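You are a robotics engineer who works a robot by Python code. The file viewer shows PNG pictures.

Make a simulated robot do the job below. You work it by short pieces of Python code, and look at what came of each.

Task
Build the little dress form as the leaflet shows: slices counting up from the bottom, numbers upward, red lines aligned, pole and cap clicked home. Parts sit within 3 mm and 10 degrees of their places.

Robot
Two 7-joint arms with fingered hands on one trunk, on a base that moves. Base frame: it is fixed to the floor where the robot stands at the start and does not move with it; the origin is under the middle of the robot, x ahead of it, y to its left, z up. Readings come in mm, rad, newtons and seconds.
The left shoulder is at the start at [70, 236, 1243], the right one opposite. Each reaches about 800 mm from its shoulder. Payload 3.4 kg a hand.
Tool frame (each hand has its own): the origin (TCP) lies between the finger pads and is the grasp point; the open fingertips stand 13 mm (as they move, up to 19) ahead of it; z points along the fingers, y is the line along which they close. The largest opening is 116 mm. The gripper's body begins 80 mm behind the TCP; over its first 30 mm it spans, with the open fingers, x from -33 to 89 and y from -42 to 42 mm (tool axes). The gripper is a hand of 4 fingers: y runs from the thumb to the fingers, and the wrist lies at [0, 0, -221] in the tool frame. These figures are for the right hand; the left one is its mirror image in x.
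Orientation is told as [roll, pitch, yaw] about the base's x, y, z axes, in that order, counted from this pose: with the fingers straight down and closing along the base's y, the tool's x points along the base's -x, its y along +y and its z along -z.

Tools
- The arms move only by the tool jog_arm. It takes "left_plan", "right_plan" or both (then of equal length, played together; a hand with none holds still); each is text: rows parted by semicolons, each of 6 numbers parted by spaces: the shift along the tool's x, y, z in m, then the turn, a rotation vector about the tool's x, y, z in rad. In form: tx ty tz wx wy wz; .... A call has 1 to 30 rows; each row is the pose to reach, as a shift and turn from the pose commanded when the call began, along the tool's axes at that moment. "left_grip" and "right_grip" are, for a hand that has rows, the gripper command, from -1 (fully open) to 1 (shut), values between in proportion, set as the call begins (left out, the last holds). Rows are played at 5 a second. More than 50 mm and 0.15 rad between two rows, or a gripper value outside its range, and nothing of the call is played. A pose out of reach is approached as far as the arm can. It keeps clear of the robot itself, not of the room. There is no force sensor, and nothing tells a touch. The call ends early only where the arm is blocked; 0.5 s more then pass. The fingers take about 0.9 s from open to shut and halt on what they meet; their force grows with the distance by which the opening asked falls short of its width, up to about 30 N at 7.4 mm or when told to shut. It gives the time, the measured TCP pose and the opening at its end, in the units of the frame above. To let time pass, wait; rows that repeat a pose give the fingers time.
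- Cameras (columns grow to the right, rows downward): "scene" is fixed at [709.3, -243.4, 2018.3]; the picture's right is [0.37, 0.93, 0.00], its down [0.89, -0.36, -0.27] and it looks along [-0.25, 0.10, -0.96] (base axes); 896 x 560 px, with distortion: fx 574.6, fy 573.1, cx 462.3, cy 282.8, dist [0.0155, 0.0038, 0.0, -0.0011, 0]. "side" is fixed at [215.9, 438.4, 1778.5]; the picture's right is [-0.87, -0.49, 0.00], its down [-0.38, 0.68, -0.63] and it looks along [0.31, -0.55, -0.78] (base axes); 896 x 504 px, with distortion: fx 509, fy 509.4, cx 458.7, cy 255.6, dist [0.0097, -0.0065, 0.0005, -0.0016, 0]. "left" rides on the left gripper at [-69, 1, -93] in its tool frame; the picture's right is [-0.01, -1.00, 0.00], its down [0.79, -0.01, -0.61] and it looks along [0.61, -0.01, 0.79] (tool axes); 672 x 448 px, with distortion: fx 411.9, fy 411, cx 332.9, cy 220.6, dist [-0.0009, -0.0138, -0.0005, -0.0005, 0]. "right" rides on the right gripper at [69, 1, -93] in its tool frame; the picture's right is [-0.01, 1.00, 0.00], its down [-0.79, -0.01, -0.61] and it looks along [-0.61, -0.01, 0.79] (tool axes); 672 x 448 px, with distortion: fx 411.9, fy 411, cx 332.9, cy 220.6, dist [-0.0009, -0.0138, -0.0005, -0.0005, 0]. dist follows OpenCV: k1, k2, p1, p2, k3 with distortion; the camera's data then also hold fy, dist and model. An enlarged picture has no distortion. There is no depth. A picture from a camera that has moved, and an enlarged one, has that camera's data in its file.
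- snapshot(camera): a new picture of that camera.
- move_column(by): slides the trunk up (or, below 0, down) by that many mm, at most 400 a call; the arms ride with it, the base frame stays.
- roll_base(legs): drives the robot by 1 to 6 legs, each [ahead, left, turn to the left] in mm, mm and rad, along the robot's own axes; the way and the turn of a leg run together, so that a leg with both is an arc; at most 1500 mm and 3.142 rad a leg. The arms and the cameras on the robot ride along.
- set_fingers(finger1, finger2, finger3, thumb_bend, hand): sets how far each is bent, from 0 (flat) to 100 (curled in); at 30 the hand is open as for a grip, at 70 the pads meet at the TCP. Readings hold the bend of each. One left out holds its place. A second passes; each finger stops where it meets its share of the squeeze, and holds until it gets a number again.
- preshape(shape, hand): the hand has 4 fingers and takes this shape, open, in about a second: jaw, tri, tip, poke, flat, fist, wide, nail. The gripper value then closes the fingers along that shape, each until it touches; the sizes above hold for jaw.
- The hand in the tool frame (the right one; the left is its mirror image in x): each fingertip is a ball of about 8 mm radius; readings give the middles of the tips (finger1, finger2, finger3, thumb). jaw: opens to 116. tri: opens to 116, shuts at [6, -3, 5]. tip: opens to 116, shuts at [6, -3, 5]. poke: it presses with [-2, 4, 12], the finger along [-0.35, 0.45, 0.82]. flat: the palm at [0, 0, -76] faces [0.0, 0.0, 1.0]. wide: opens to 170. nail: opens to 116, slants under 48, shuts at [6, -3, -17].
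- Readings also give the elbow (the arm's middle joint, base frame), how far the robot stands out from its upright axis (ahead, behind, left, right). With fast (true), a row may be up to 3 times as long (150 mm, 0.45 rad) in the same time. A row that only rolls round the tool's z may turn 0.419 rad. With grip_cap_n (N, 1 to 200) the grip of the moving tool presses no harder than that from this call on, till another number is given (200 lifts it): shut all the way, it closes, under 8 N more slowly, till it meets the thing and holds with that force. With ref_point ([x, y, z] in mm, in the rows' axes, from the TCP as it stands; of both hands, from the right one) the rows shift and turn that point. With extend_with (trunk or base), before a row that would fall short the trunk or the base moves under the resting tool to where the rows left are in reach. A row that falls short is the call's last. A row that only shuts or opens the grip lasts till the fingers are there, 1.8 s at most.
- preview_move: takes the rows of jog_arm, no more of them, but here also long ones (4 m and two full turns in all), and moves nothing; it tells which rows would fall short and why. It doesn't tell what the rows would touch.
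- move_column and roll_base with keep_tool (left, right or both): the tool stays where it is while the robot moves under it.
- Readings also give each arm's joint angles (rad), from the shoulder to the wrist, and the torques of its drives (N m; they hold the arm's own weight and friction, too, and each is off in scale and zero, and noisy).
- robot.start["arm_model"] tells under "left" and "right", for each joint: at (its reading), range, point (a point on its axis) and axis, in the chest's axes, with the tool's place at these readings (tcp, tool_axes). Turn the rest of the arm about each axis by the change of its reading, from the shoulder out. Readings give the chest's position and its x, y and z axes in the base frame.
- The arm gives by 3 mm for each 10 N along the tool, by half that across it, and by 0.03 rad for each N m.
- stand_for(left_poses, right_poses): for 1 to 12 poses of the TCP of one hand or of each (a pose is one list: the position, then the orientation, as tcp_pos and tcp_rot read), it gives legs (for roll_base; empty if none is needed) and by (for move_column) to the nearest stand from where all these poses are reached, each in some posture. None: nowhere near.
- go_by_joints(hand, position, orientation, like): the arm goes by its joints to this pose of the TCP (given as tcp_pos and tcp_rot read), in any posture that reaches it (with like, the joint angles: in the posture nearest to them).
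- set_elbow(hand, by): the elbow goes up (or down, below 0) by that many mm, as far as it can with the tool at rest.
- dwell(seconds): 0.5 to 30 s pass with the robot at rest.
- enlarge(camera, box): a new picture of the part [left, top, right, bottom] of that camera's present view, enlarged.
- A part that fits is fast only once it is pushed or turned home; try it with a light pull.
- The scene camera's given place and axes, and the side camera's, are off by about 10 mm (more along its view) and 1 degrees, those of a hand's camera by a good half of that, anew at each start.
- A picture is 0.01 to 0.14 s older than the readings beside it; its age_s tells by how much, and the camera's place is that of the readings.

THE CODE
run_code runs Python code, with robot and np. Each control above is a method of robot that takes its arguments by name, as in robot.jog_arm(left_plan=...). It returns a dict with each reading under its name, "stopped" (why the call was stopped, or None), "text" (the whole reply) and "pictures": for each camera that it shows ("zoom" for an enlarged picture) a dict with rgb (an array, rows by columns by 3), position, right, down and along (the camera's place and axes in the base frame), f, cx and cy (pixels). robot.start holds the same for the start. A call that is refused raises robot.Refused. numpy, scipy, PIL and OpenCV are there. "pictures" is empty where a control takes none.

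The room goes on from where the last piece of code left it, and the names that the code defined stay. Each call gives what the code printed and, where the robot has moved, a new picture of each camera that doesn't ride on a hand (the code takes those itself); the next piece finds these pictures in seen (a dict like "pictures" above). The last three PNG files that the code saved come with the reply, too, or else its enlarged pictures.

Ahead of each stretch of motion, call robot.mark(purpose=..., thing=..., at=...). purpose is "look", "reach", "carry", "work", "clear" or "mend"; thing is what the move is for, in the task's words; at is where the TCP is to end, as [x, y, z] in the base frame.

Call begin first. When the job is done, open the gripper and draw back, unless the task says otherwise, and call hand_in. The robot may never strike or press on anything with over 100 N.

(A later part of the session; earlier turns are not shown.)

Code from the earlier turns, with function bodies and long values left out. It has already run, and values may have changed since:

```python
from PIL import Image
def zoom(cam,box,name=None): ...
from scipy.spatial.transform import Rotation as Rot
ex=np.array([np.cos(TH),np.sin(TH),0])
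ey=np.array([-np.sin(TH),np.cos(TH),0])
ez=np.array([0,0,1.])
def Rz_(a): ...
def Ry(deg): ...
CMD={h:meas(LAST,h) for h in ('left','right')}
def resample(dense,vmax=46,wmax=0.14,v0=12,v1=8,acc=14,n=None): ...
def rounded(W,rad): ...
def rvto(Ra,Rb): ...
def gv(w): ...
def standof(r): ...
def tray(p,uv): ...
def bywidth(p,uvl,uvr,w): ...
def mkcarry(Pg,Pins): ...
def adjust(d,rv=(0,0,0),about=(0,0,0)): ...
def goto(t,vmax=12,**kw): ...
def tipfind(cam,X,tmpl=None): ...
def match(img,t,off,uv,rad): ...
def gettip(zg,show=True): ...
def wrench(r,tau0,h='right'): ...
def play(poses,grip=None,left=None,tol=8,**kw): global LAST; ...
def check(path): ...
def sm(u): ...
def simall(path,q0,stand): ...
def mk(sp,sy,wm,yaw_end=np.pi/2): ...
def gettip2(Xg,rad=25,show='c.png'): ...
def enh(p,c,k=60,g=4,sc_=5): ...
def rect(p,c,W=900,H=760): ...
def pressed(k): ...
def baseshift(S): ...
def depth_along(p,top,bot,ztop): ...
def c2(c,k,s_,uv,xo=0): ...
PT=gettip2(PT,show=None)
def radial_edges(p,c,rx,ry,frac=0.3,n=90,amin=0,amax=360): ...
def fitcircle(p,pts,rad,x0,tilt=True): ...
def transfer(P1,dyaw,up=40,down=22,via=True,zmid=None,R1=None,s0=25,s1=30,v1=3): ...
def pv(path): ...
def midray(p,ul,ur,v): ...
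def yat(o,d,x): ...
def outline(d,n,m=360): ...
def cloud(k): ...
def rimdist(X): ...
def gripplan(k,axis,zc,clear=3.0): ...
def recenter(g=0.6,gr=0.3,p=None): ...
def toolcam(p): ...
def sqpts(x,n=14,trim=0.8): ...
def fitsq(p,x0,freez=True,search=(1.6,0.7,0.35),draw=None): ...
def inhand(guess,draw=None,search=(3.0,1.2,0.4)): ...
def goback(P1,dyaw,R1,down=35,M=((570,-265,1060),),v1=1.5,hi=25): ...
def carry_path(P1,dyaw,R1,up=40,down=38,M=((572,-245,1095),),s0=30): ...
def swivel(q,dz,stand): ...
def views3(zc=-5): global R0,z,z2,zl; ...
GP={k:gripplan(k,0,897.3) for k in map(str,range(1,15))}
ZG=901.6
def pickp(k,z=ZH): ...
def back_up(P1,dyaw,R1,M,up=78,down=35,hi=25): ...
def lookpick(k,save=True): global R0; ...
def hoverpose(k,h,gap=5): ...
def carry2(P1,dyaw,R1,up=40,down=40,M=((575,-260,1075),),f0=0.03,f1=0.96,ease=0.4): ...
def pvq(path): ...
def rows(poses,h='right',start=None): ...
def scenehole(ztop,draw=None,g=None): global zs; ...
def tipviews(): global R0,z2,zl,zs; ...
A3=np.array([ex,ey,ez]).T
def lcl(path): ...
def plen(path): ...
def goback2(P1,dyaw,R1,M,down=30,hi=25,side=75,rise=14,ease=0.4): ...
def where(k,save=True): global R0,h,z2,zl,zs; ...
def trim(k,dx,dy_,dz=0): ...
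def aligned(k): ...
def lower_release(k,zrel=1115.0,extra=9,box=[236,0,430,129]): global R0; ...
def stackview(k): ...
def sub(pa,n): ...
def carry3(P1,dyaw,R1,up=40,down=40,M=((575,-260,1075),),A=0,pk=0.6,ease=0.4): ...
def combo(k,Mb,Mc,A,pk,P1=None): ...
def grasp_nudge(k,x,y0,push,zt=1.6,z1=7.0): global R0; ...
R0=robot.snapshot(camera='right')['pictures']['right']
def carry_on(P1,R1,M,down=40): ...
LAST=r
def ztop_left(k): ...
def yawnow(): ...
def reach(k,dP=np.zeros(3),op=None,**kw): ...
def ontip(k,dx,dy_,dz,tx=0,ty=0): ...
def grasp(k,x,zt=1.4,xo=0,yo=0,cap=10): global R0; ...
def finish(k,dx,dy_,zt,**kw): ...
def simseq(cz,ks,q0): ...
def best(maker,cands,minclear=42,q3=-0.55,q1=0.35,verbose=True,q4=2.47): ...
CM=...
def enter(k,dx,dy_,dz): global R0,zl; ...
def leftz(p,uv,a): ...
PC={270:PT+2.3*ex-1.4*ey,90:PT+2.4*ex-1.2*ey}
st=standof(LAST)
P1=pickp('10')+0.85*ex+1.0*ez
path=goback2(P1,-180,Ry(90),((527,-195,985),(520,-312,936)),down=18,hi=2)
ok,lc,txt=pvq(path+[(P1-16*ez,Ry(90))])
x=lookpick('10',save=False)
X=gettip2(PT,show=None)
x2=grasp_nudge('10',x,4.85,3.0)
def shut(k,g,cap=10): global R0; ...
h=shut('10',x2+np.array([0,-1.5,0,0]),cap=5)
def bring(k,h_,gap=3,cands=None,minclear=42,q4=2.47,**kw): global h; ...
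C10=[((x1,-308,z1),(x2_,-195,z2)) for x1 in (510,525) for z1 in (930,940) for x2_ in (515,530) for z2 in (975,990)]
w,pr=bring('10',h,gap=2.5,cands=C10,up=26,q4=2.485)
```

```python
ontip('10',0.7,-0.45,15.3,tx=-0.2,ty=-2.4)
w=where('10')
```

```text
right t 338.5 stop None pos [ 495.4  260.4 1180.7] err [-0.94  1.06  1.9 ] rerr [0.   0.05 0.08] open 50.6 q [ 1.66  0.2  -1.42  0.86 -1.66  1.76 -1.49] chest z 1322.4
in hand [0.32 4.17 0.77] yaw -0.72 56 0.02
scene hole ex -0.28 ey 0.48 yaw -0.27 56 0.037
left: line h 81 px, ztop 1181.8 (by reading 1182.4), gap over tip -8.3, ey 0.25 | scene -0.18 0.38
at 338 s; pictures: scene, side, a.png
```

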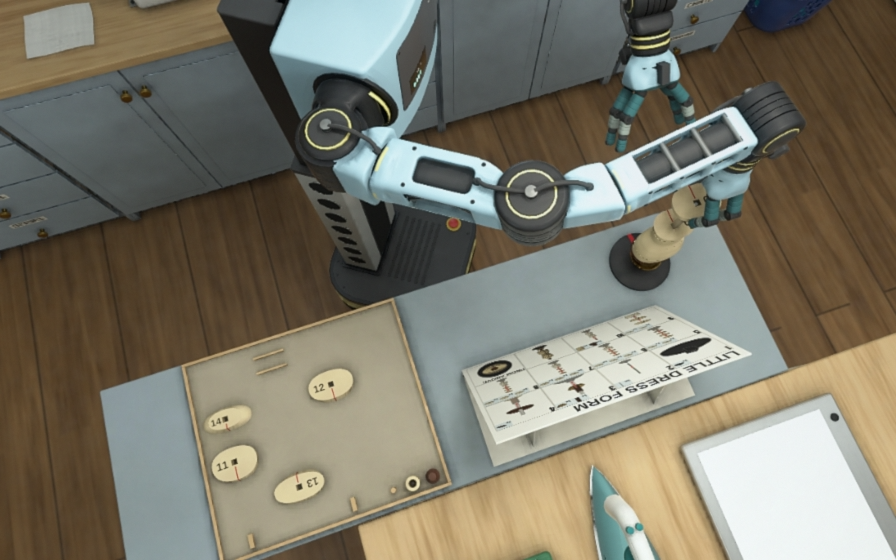

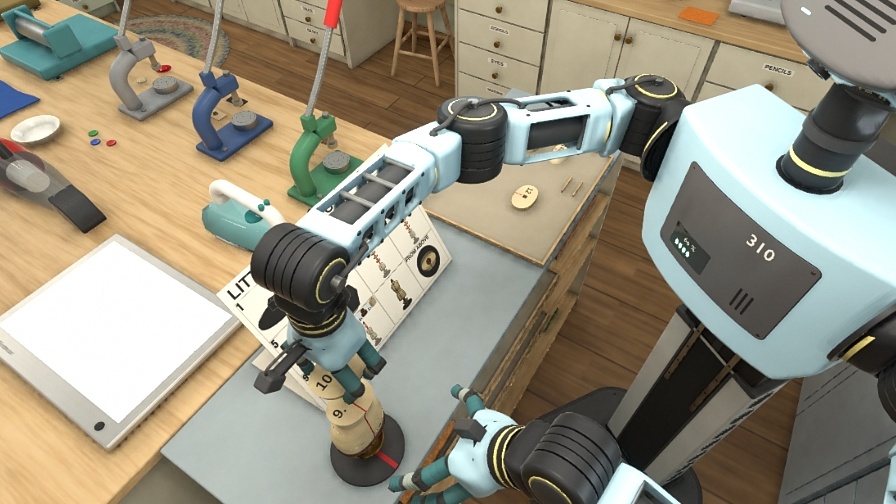

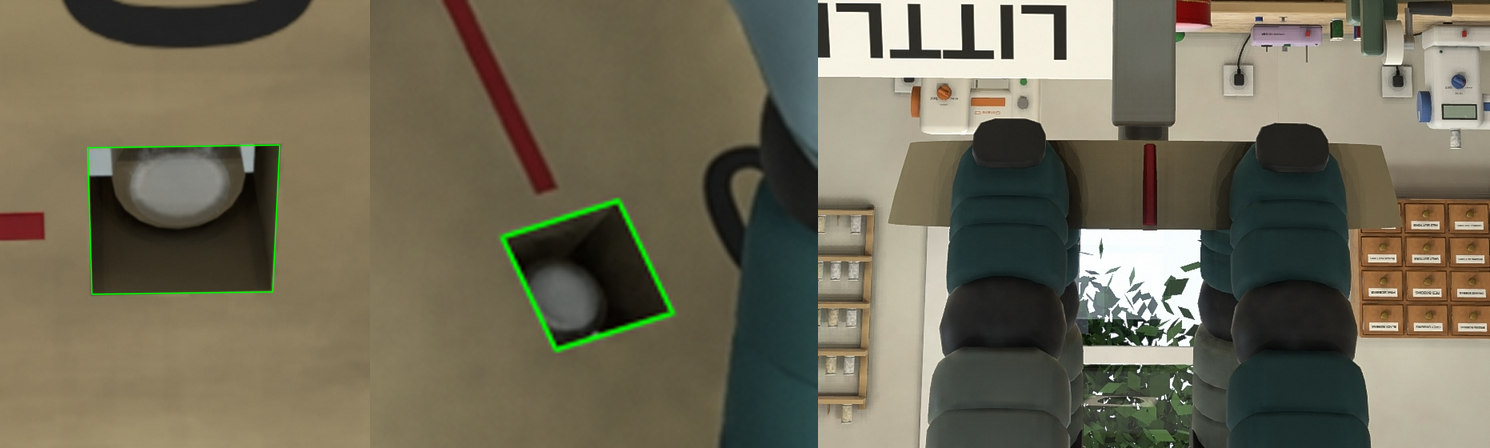

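```python
finish('10',0.3,-0.25,w[2])
```

```text
right t 339.5 stop None pos [ 495.3  260.4 1173.3] err [-1.33  1.33  2.02] rerr [0.   0.05 0.08] open 50.6 q [ 1.65  0.2  -1.43  0.87 -1.66  1.74 -1.48] chest z 1322.4
top now 1174.1
aligned (cmd frame) [ 2.98 -1.67 -7.42]
right t 341.0 stop None pos [ 494.5  259.5 1115.5] err [-2.13  0.43  0.5 ] rerr [0.   0.05 0.08] open 50.6 q [ 1.55  0.23 -1.46  0.93 -1.69  1.65 -1.45] chest z 1322.4
right t 341.9 stop None pos [ 494.3  259.4 1115.4] err [-2.33  0.33  0.4 ] rerr [0.   0.05 0.08] open 63.4 q [ 1.55  0.23 -1.46  0.93 -1.69  1.65 -1.45] chest z 1322.4
at 342 s; pictures: scene, side, a.png
```

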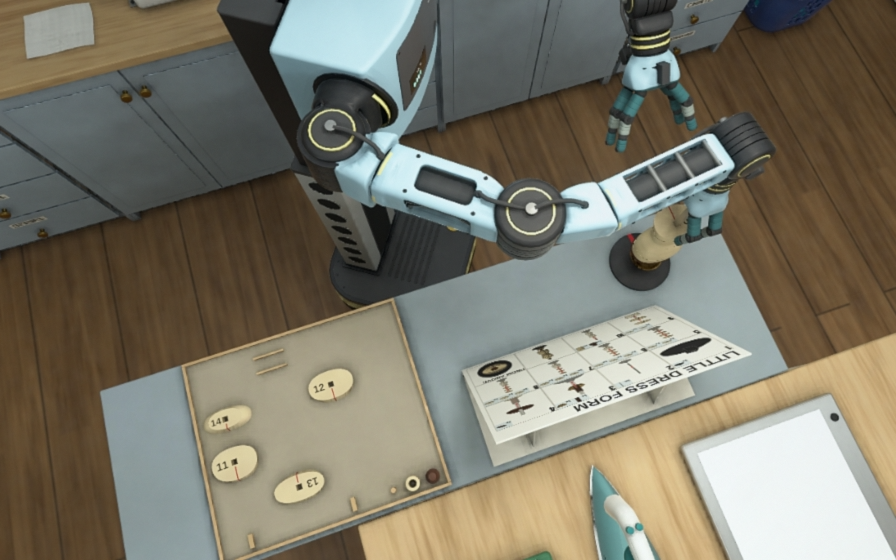

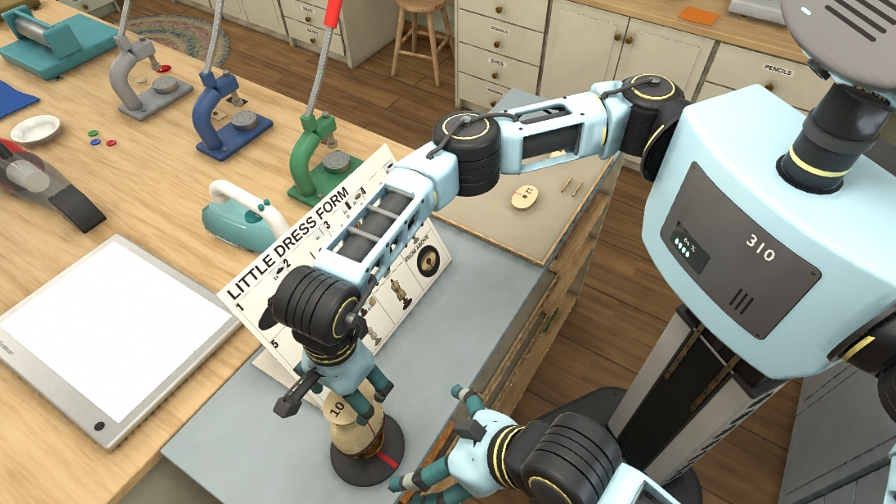

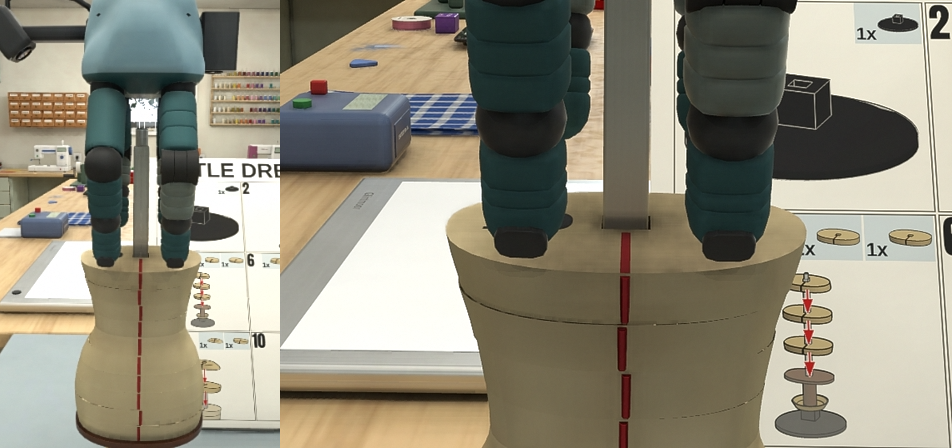

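```python
def sview(k):
    vc=int(np.interp(975+12*int(k),[987,1050,1143],[62,140,270]));t_=max(0,vc-85);return zoom('left',[222,t_,447,t_+150])
def fl(u,v): return (671-(u-280),447-v)
zq=sview('10')
print('top of 10',leftz(zq,fl(625,229),-5.4),leftz(zq,fl(625,274),-34.8),'9',leftz(zq,fl(625,324),-31.3),'8',leftz(zq,fl(625,372),-26.9),'fingertip',leftz(zq,fl(730,260),-40))
```

```text
top of 10 1093.0139548856846 1092.5518307619104 9 1080.4253736302846 8 1067.826870322793 fingertip 1097.4377709411522
at 342 s; pictures: 914_zoom.png
```

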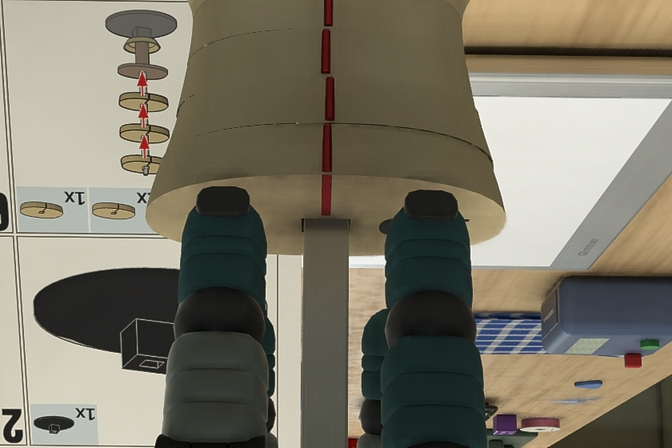

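```python
def goback3(P1,dyaw,R1,M,up=20,down=30,hi=25,side=70,ease=0.4):
    p,R=CMD['right']
    W=[p,p+up*ez,p+(up+6)*ez-(side+30)*ey]+[np.array(m,float) for m in M]+[P1+[0,0,down+hi],P1]
    P,s_=rounded(W,[10,40]+[160]*len(M)+[30]);a=up+side-25;u=np.clip((s_-a)/(s_[-1]-a-down),0,1);u=(1-ease)*u+ease*(3*u*u-2*u**3)
    Rn=Rz_(np.radians(dyaw))@R;rvx=rvto(Rn,R1);assert np.linalg.norm(rvx)<0.2
    return resample([(a,Rot.from_rotvec(rvx*k).as_matrix()@Rz_(np.radians(dyaw)*k)@R) for a,k in zip(P,u)],vmax=48,wmax=0.145,v0=9,v1=1.5,acc=10)
def reach(k,dP=np.zeros(3),op=None,**kw):
    P1=pickp(k)+dP;dy=90-yawnow()
    path=best(lambda M:goback3(P1,dy,Ry(90),M,**kw),CM);print(np.array([(a-CMD['right'][0])@A3 for a,_ in path[:4]]).round().tolist())
    robot.mark(purpose='reach',thing='slice '+k,at=[float(v) for v in pickp(k,ZG)])
    play(path,grip=gv(op or GP[k]['open']));x=lookpick(k,save=False);Image.fromarray(R0['rgb']).save('b.png')
    X=gettip2(PT,show=None);assert np.linalg.norm(X-PT)<0.4,'pole moved'
    return x
PC[270]=PT+2.7*ex-1.45*ey
x=reach('11',up=12);assert abs(x[0])<4.5 and abs(x[1]-GP['11']['off'])<4.5 and abs(x[3])<0.05
h=grasp('11',x,cap=6);assert abs(h[3])<0.07 and 0<h[2]<3.5
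w,pr=bring('11',h,gap=3)
```

```text
path 29 rows len 960 leaflet 79 ((560, -380, 1015),) score 0.45 q end [ 1.71  2.4  -2.18  1.11 -1.43  1.07 -0.3 ] every row is in reach
[[0.0, -2.0, 10.0], [-0.0, -21.0, 13.0], [0.0, -50.0, 15.0], [1.0, -88.0, 16.0]]
right t 348.9 stop None pos [ 587.2 -624.9  916.1] err [-0.22  2.64 -0.5 ] rerr [ 0.22 -0.24  0.15] open 60.4 q [ 1.48  2.29 -2.29  1.15 -1.11  0.89 -0.34] chest z 1323.1
in hand [ 1.15  2.71 17.29] yaw 0.27 56 0.006
expected [ 2.05  3.6  16.51]
tip -0.6 -0.42 1178.1 gap 0.06
right t 349.8 stop None pos [ 587.5 -626.   899.8] err [-0.15  2.7  -0.91] rerr [ 0.17 -0.07 -0.06] open 60.3 q [ 1.55  2.27 -2.36  1.09 -1.1   0.88 -0.36] chest z 1323.1
right t 350.7 stop None pos [ 587.4 -625.9  899.9] err [-0.25  2.8  -0.81] rerr [ 0.17  0.05 -0.12] open 50.6 q [ 1.55  2.27 -2.36  1.09 -1.1   0.89 -0.36] chest z 1322.9
in hand [-0.56  4.07  1.88] yaw 0.45 56 0.005
[[18.8, 34.6, 4.6], [-18.8, 35.4, 4.5], [-19.8, -31.8, 4.8], [18.8, -32.4, 4.7]]
path 29 rows len 997 leaflet 72 ((560, -330, 1015),) score 0.55 q end [ 1.63  0.14 -1.27  0.74 -1.76  1.82 -1.58] every row is in reach
right t 357.8 stop None pos [ 496.   262.5 1194.4] err [-0.53  2.41 -0.59] rerr [ 0.11 -0.12  0.13] open 50.5 q [ 1.69  0.18 -1.43  0.79 -1.61  1.76 -1.54] chest z 1324.9
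in hand [-0.02  3.54  1.89] yaw 1.0 56 0.018
scene hole ex -0.32 ey 2.01 yaw 0.77 55 0.034
left: line h 83 px, ztop 1194.5 (by reading 1195.0), gap over tip 4.4, ey 1.96 | scene -0.22 1.91
shift in hand (ex,ey,z) [-0.52  0.54 -0.01] z excess -2.0
at 358 s; pictures: scene, side, b.png, a.png
```

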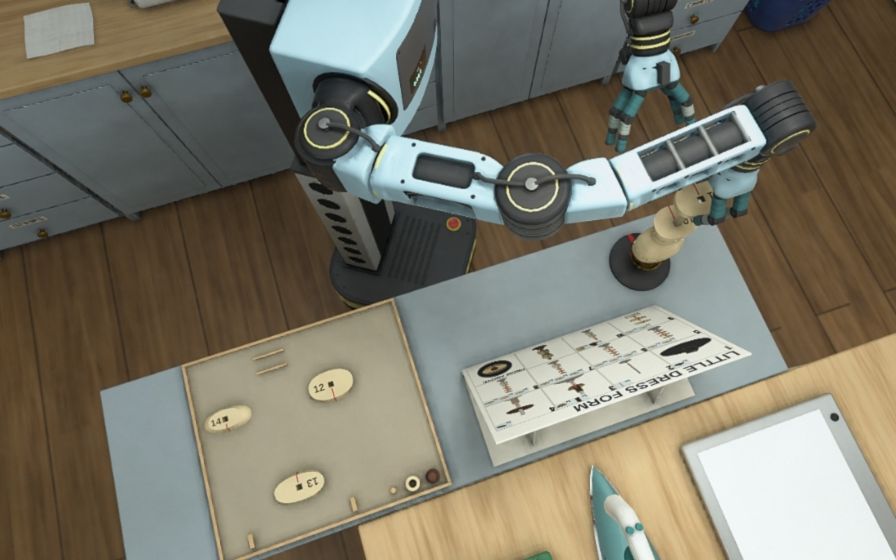

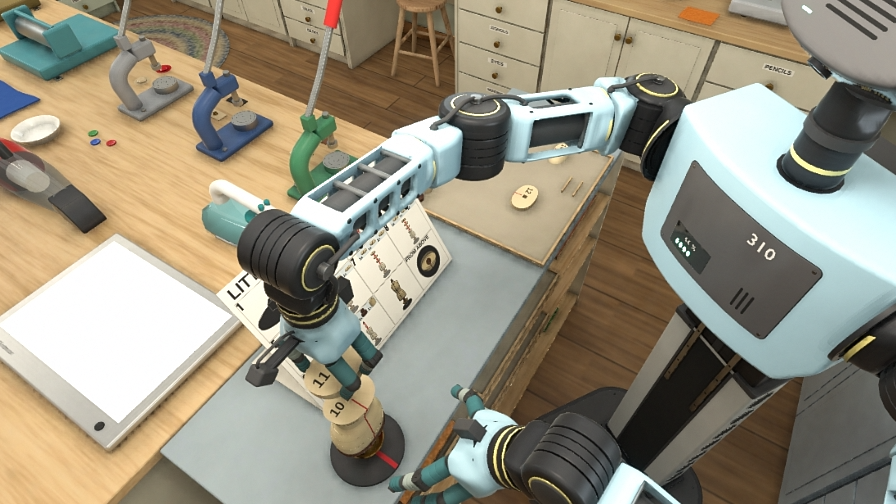

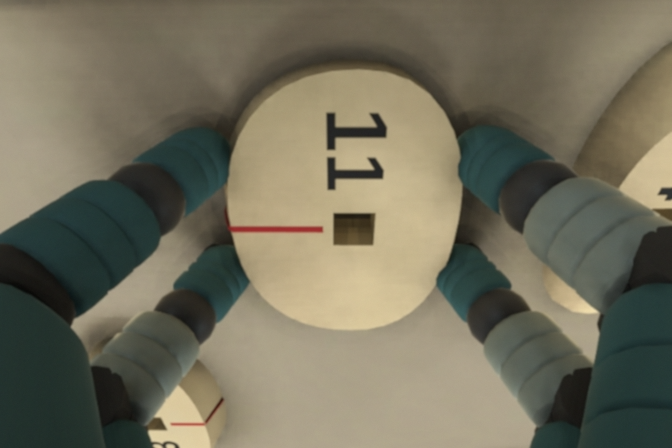

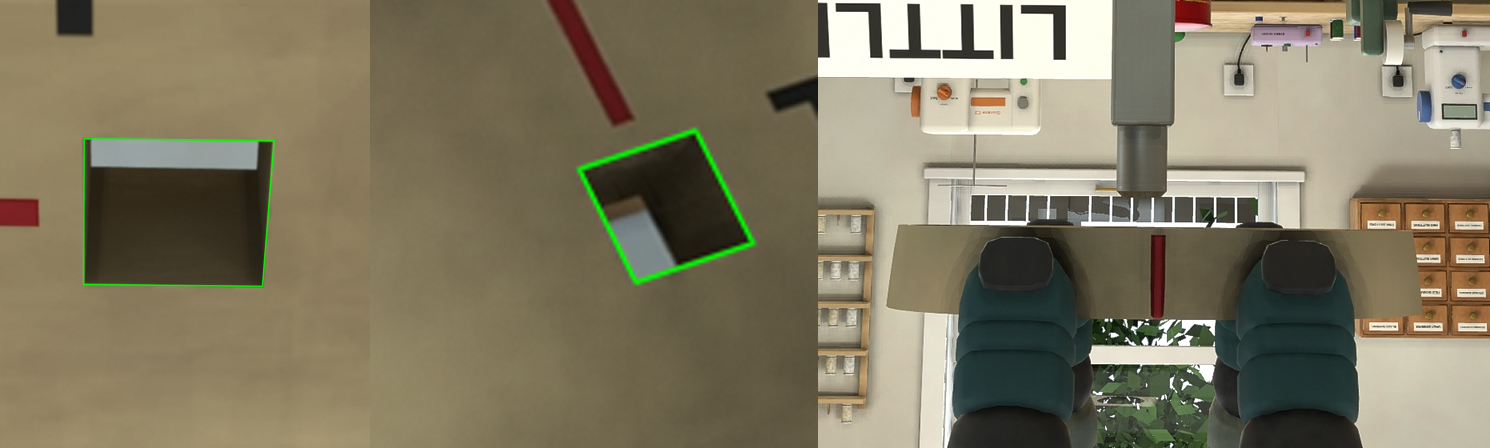

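```python
ontip('11',0.4,-1.1,13.5,tx=-0.1,ty=0.5)
w=where('11')
```

```text
right t 359.4 stop None pos [ 496.2  259.  1183.3] err [-0.75  0.01  1.78] rerr [ 0.26 -0.11  0.08] open 50.4 q [ 1.66  0.21 -1.43  0.85 -1.61  1.75 -1.52] chest z 1324.9
in hand [-0.12  3.47  2.08] yaw 1.04 56 0.024
scene hole ex 0.34 ey -1.40 yaw 0.58 56 0.038
left: line h 82 px, ztop 1181.6 (by reading 1183.7), gap over tip -8.5, ey -1.70 | scene 0.44 -1.50
at 359 s; pictures: scene, side, a.png
```

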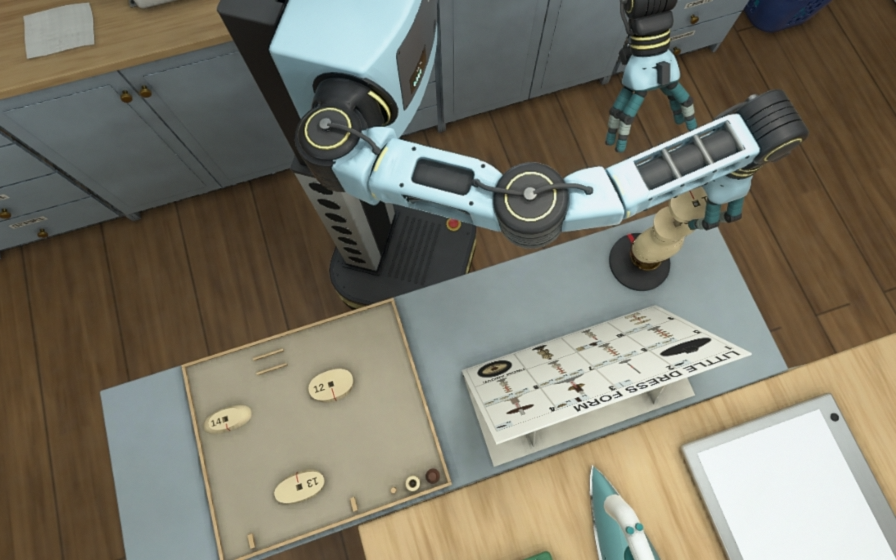

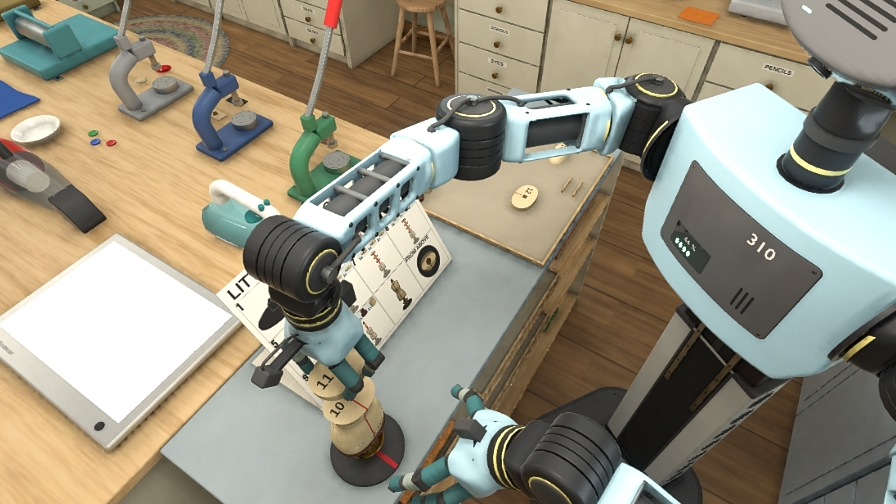

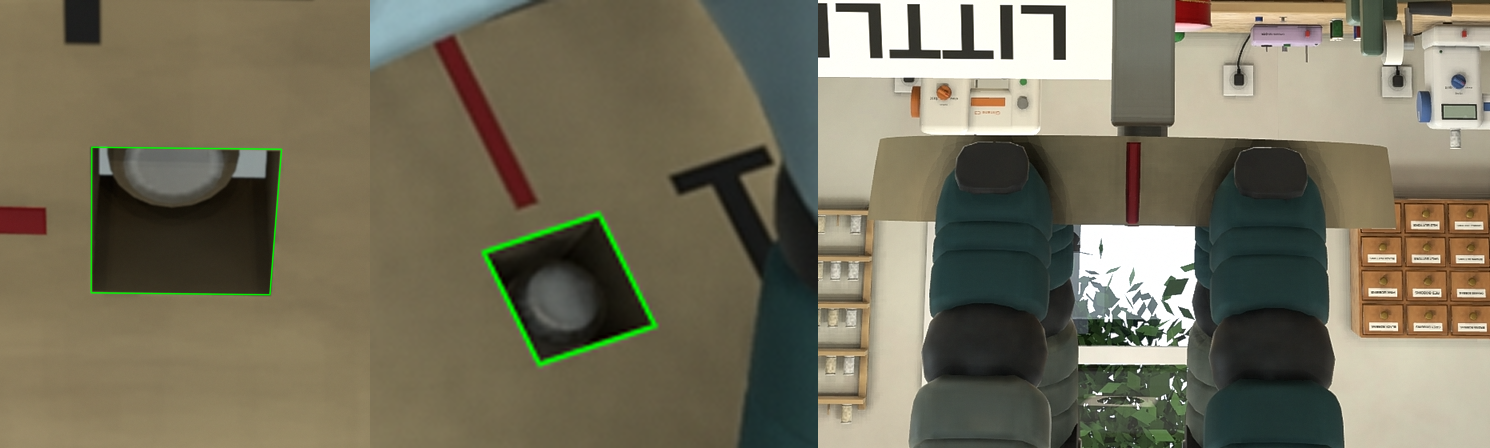

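```python
trim('11',-0.5,1.9,1.0)
w=where('11')
if abs(w[0])<1.0 and abs(w[1])<1.0: finish('11',-w[0],-w[1],w[2],zrel=1111.5,extra=10)
```

```text
right t 360.3 stop None pos [ 494.9  261.3 1181.2] err [-1.64  0.39  0.68] rerr [ 0.26 -0.11  0.08] open 50.5 q [ 1.66  0.2  -1.43  0.83 -1.61  1.74 -1.52] chest z 1324.9
in hand [-0.4   3.39  2.35] yaw 1.2 56 0.03
scene hole ex -1.33 ey 0.66 yaw 0.88 56 0.041
left: line h 82 px, ztop 1180.6 (by reading 1181.3), gap over tip -9.5, ey 0.37 | scene -1.23 0.56
at 360 s; pictures: scene, side, a.png
```

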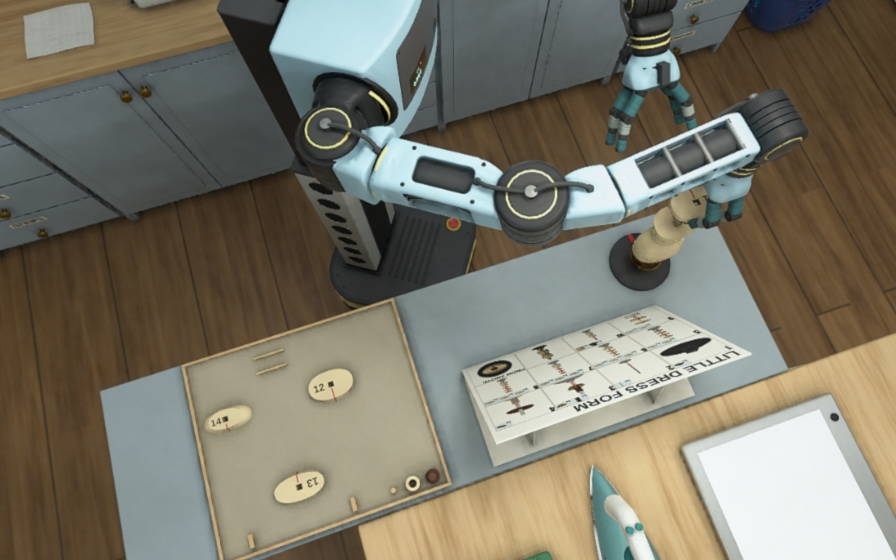

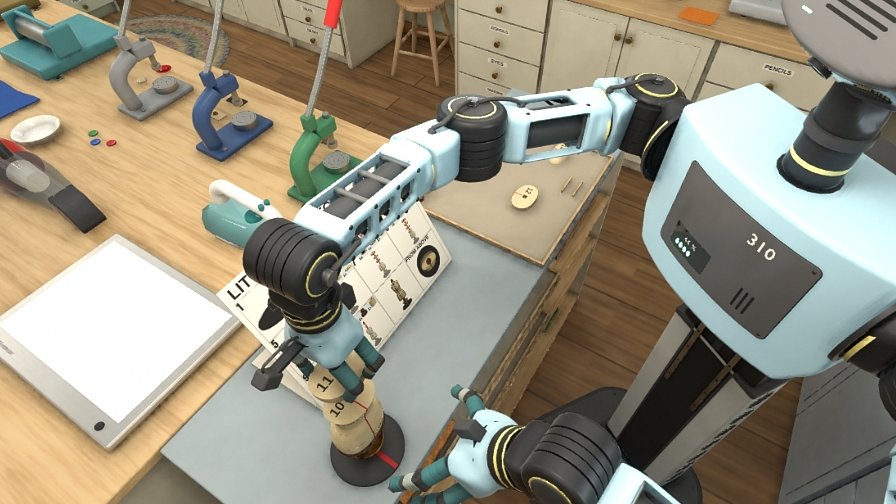

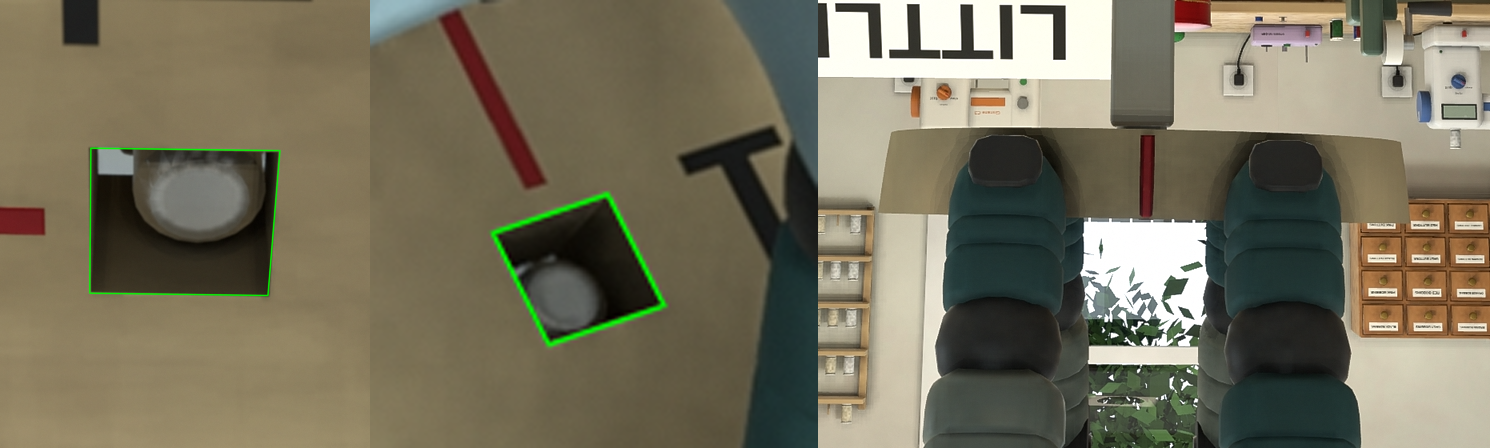

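```python
trim('11',0.9,-0.3,0.5)
w=where('11')
if abs(w[0])<1.0 and abs(w[1])<1.0: finish('11',-0.8*w[0],-0.8*w[1],w[2],zrel=1111.5,extra=10)
```

```text
right t 361.1 stop None pos [ 497.5  262.  1181.6] err [0.08 1.43 1.58] rerr [ 0.26 -0.11  0.08] open 50.5 q [ 1.66  0.2  -1.43  0.82 -1.61  1.74 -1.53] chest z 1324.9
in hand [-0.36  3.44  2.21] yaw 1.11 56 0.029
scene hole ex 0.13 ey 1.31 yaw 0.35 56 0.05
left: line h 81 px, ztop 1179.9 (by reading 1181.9), gap over tip -10.2, ey 0.78 | scene 0.23 1.21
right t 362.5 stop None pos [ 495.1  261.  1175.3] err [-2.1   1.22  0.87] rerr [ 0.26 -0.11  0.08] open 50.5 q [ 1.65  0.21 -1.43  0.84 -1.61  1.73 -1.52] chest z 1324.9
top now 1174.4
aligned (cmd frame) [ 2.74 -1.54 -5.91]
right t 364.4 stop None pos [ 496.8  260.3 1113.3] err [-0.4   0.52  1.8 ] rerr [ 0.09 -0.16  0.13] open 50.5 q [ 1.55  0.24 -1.47  0.9  -1.64  1.63 -1.51] chest z 1324.9
right t 366.1 stop None pos [ 496.5  260.7 1112.6] err [-0.7   0.92  1.1 ] rerr [ 0.09 -0.05  0.13] open 63.9 q [ 1.55  0.23 -1.47  0.89 -1.65  1.63 -1.51] chest z 1324.9
at 366 s; pictures: scene, side, a.png
```

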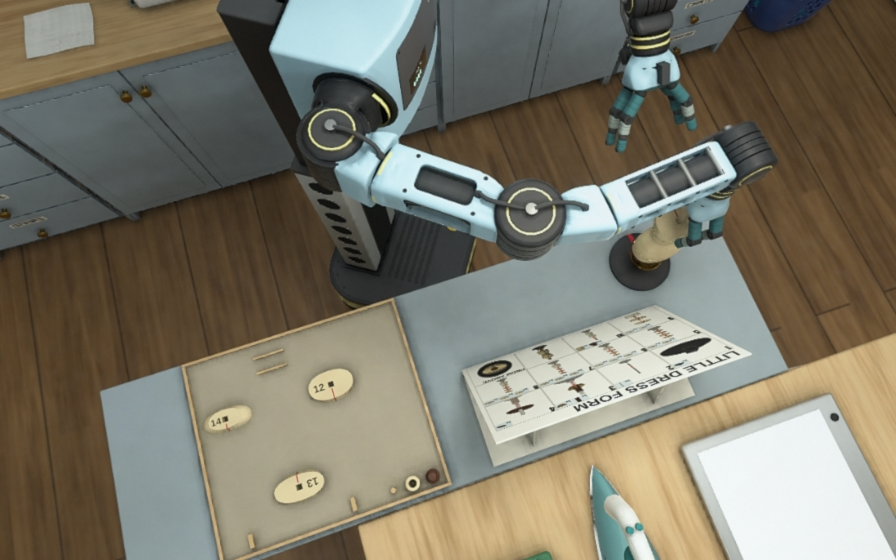

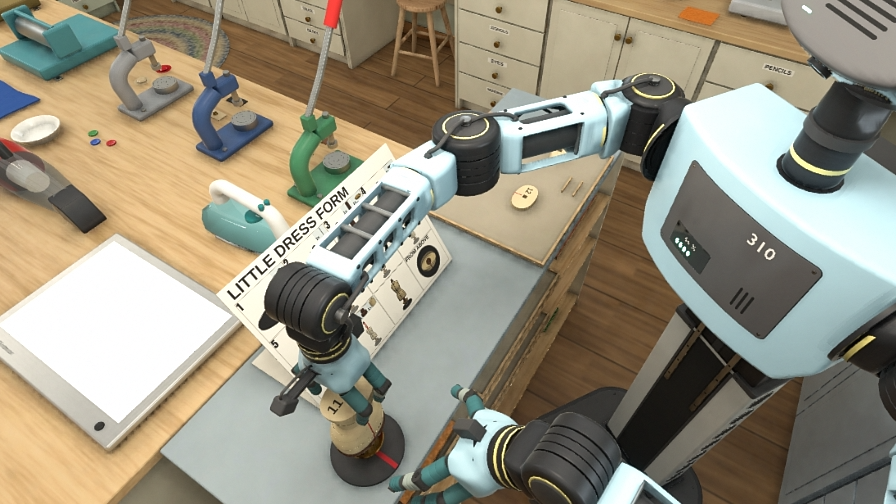

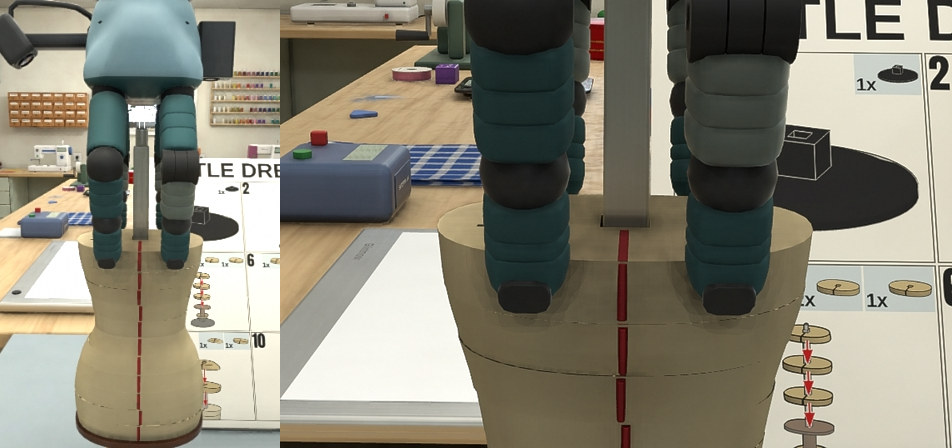

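```python
zq=sview('11');print('top of 11',leftz(zq,fl(625,227),-5.4),leftz(zq,fl(625,266),-32.2))
def reach(k,dP=np.zeros(3),op=None,**kw):
    P1=pickp(k)+dP;dy=90-yawnow()
    path=best(lambda M:goback3(P1,dy,Ry(90),M,**kw),CM);print(np.array([(a-CMD['right'][0])@A3 for a,_ in path[:4]]).round().tolist())
    robot.mark(purpose='reach',thing='slice '+k,at=[float(v) for v in pickp(k,ZG)])
    play(path,grip=None if op=='keep' else gv(op or GP[k]['open']));x=lookpick(k,save=False);Image.fromarray(R0['rgb']).save('b.png')
    X=gettip2(PT,show=None);assert np.linalg.norm(X-PT)<0.4,'pole moved'
    return x
x=reach('12',op='keep',up=26);assert abs(x[0])<4.5 and abs(x[1]-GP['12']['off'])<4.5 and abs(x[3])<0.05
h=grasp('12',x,cap=4.5);assert abs(h[3])<0.07 and 0<h[2]<3.5
w,pr=bring('12',h,gap=4.5)
```

```text
top of 11 1105.3652938303715 1104.2079073967177
path 28 rows len 770 leaflet 69 ((510, -230, 985),) score 0.13 q end [ 1.28  2.43 -2.2   2.08 -1.81  0.75  0.67] every row is in reach
[[0.0, 0.0, 11.0], [0.0, -8.0, 26.0], [0.0, -39.0, 28.0], [0.0, -78.0, 30.0]]
right t 372.9 stop None pos [ 513.6 -418.1  917.3] err [0.35 0.53 0.7 ] rerr [0.29 0.1  0.1 ] open 63.9 q [ 0.92  2.28 -2.09  2.1  -1.68  0.48  0.75] chest z 1324.4
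in hand [ 0.14  1.03 17.6 ] yaw 0.05 56 0.008
expected [ 0.71  1.84 17.6 ]
tip -0.58 -0.41 1178.11 gap 0.07
right t 373.9 stop None pos [ 513.9 -418.   903.2] err [0.69 0.77 2.8 ] rerr [0.3  0.22 0.13] open 63.9 q [ 0.93  2.23 -2.12  2.06 -1.72  0.45  0.79] chest z 1324.4
right t 375.3 stop None pos [ 514.1 -417.8  903.3] err [0.89 0.97 2.9 ] rerr [0.29 0.1  0.13] open 47.8 q [ 0.93  2.23 -2.12  2.06 -1.72  0.45  0.79] chest z 1324.4
in hand [0.75 1.53 3.21] yaw 0.0 56 0.009
[[19.0, 33.8, 5.5], [-19.6, 32.6, 5.1], [-18.7, -31.2, 4.7], [18.8, -30.7, 3.6]]
path 28 rows len 795 leaflet 72 ((510, -180, 1015),) score 0.02 q end [ 1.63  0.16 -1.28  0.76 -1.75  1.82 -1.56] every row is in reach
right t 382.1 stop None pos [ 498.8  258.8 1198.7] err [-0.2   0.11  0.88] rerr [ 0.17 -0.01  0.07] open 46.6 q [ 1.68  0.19 -1.38  0.8  -1.65  1.79 -1.53] chest z 1322.6
in hand [0.85 1.2  4.55] yaw 0.66 56 0.032
scene hole ex -0.66 ey 0.63 yaw 0.78 56 0.031
left: line h 82 px, ztop 1196.3 (by reading 1196.6), gap over tip 6.2, ey 0.68 | scene -0.56 0.53
shift in hand (ex,ey,z) [-0.34  0.09 -1.34] z excess -0.3
at 382 s; pictures: scene, side, b.png, a.png
```

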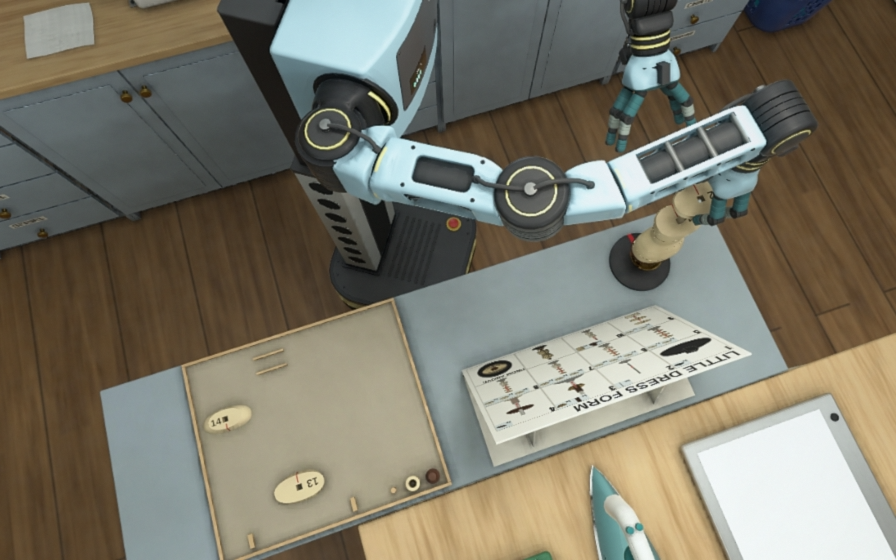

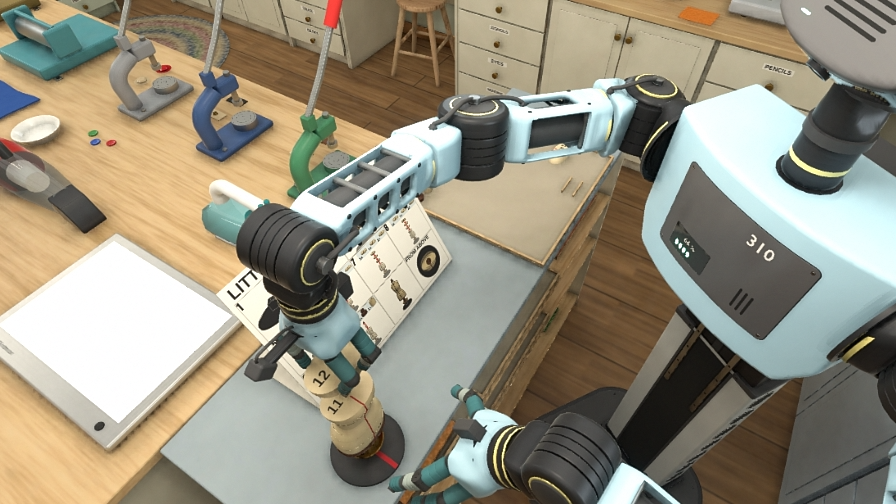

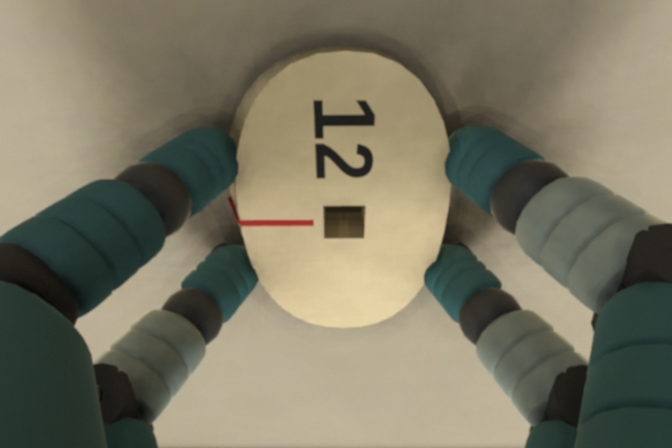

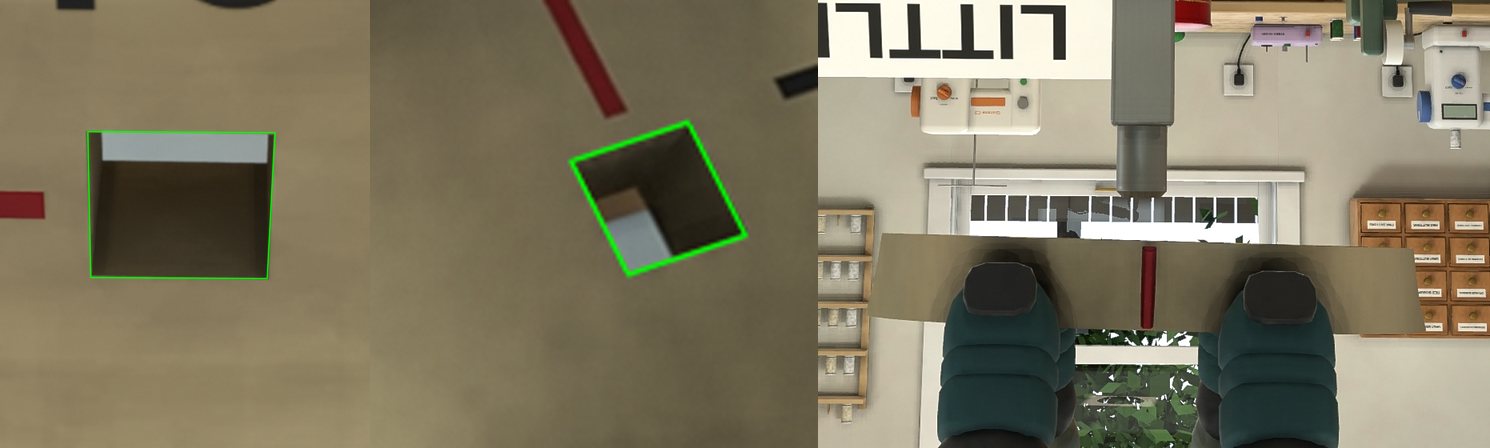

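```python
ontip('12',0.1,-0.2,15.6,tx=-1.0,ty=2.0)
w=where('12')
```

```text
right t 383.6 stop None pos [ 498.9  258.  1181.7] err [-0.57 -0.65 -0.57] rerr [ 0.19 -0.06  0.05] open 46.6 q [ 1.65  0.18 -1.38  0.76 -1.64  1.78 -1.56] chest z 1322.6
in hand [0.65 1.2  4.83] yaw 0.78 56 0.025
scene hole ex 0.96 ey -0.32 yaw 0.34 56 0.053
left: line h 80 px, ztop 1179.6 (by reading 1179.4), gap over tip -10.5, ey -0.35 | scene 1.06 -0.42
at 384 s; pictures: scene, side, a.png
```

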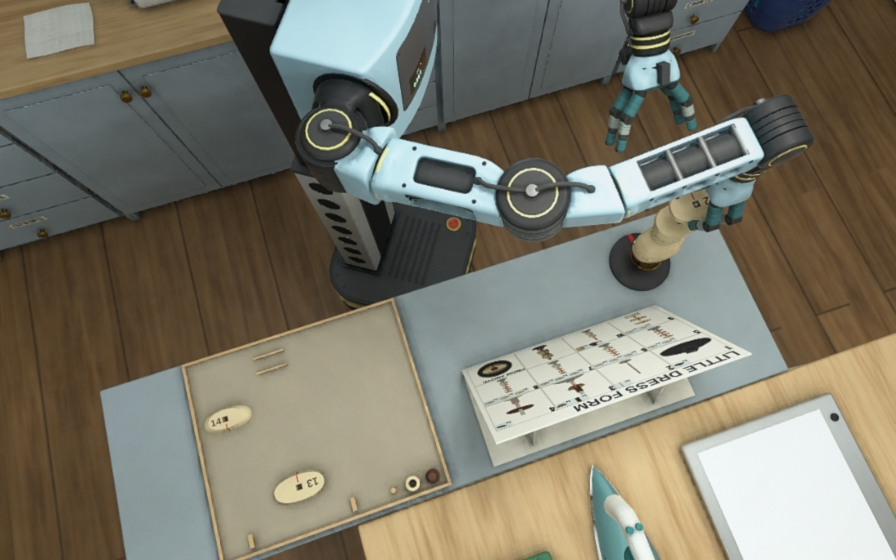

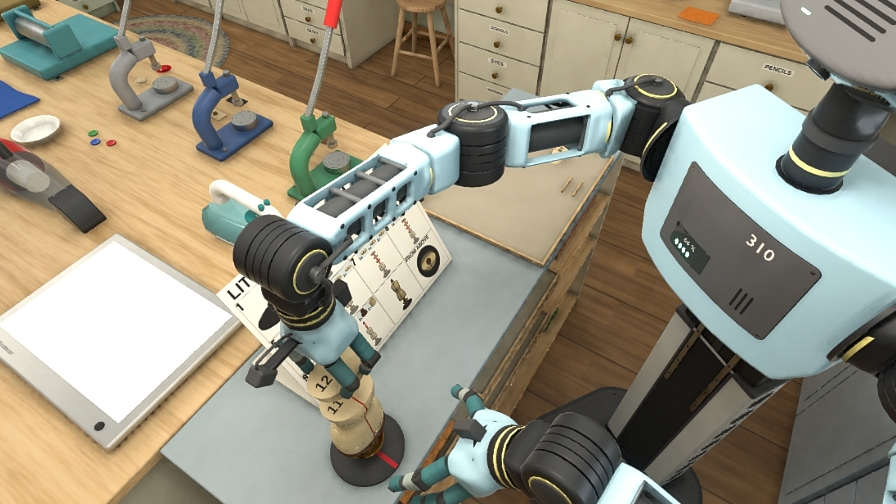

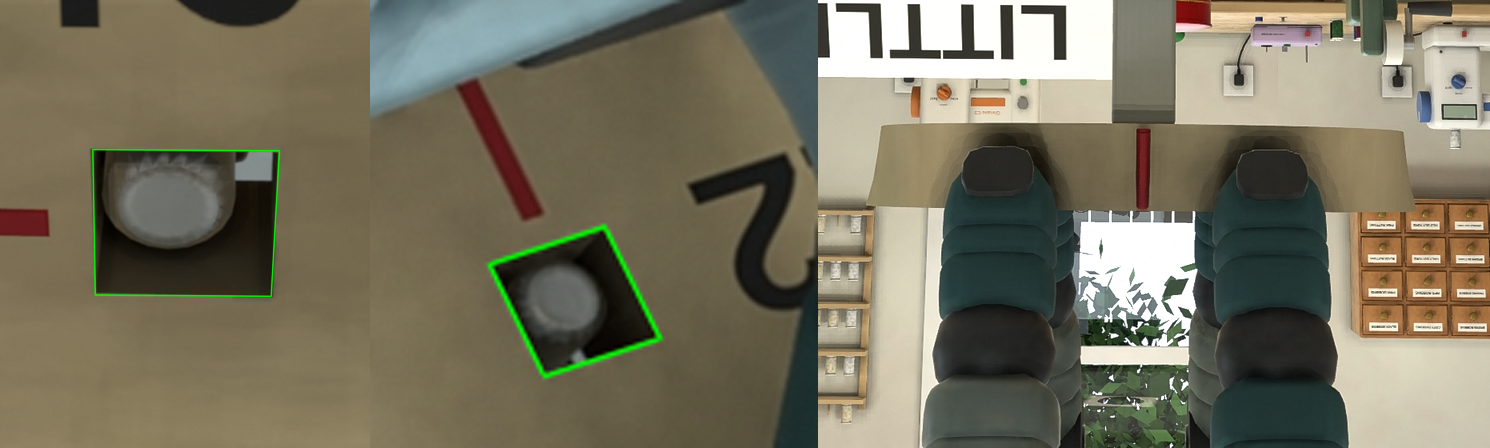

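```python
trim('12',-1.05,0.3,0.0)
w=where('12');zrel=1117.2+2.0+(CMD['right'][0][2]-w[2]);print(zrel)
if abs(w[0])<1.0 and abs(w[1])<1.0: finish('12',-0.8*w[0],-0.8*w[1],w[2],zrel=zrel,extra=11)
```

```text
right t 384.0 stop None pos [ 498.1  258.  1182.5] err [-0.34 -1.    0.23] rerr [ 0.19 -0.18  0.05] open 46.6 q [ 1.65  0.18 -1.38  0.77 -1.64  1.78 -1.56] chest z 1322.6
in hand [0.6  1.19 4.91] yaw 0.83 56 0.027
scene hole ex -0.12 ey -0.27 yaw 0.43 56 0.043
left: line h 81 px, ztop 1179.7 (by reading 1180.1), gap over tip -10.4, ey -0.48 | scene -0.02 -0.37
1121.7651264242702
right t 385.0 stop None pos [ 497.9  260.8 1177.5] err [-0.57  1.46  0.63] rerr [ 0.08 -0.06  0.05] open 47.0 q [ 1.64  0.17 -1.38  0.76 -1.64  1.77 -1.56] chest z 1322.6
top now 1175.1
aligned (cmd frame) [ 1.63 -1.07 -6.2 ]
right t 386.7 stop None pos [ 497.4  260.2 1123.5] err [-1.07  0.86  1.73] rerr [ 0.19 -0.18  0.05] open 46.6 q [ 1.55  0.21 -1.41  0.83 -1.67  1.68 -1.54] chest z 1322.6
right t 387.8 stop None pos [ 497.7  260.8 1123.4] err [-0.77  1.46  1.63] rerr [ 0.19 -0.06  0.05] open 61.4 q [ 1.55  0.21 -1.41  0.83 -1.66  1.68 -1.54] chest z 1322.6
at 388 s; pictures: scene, side, a.png
```

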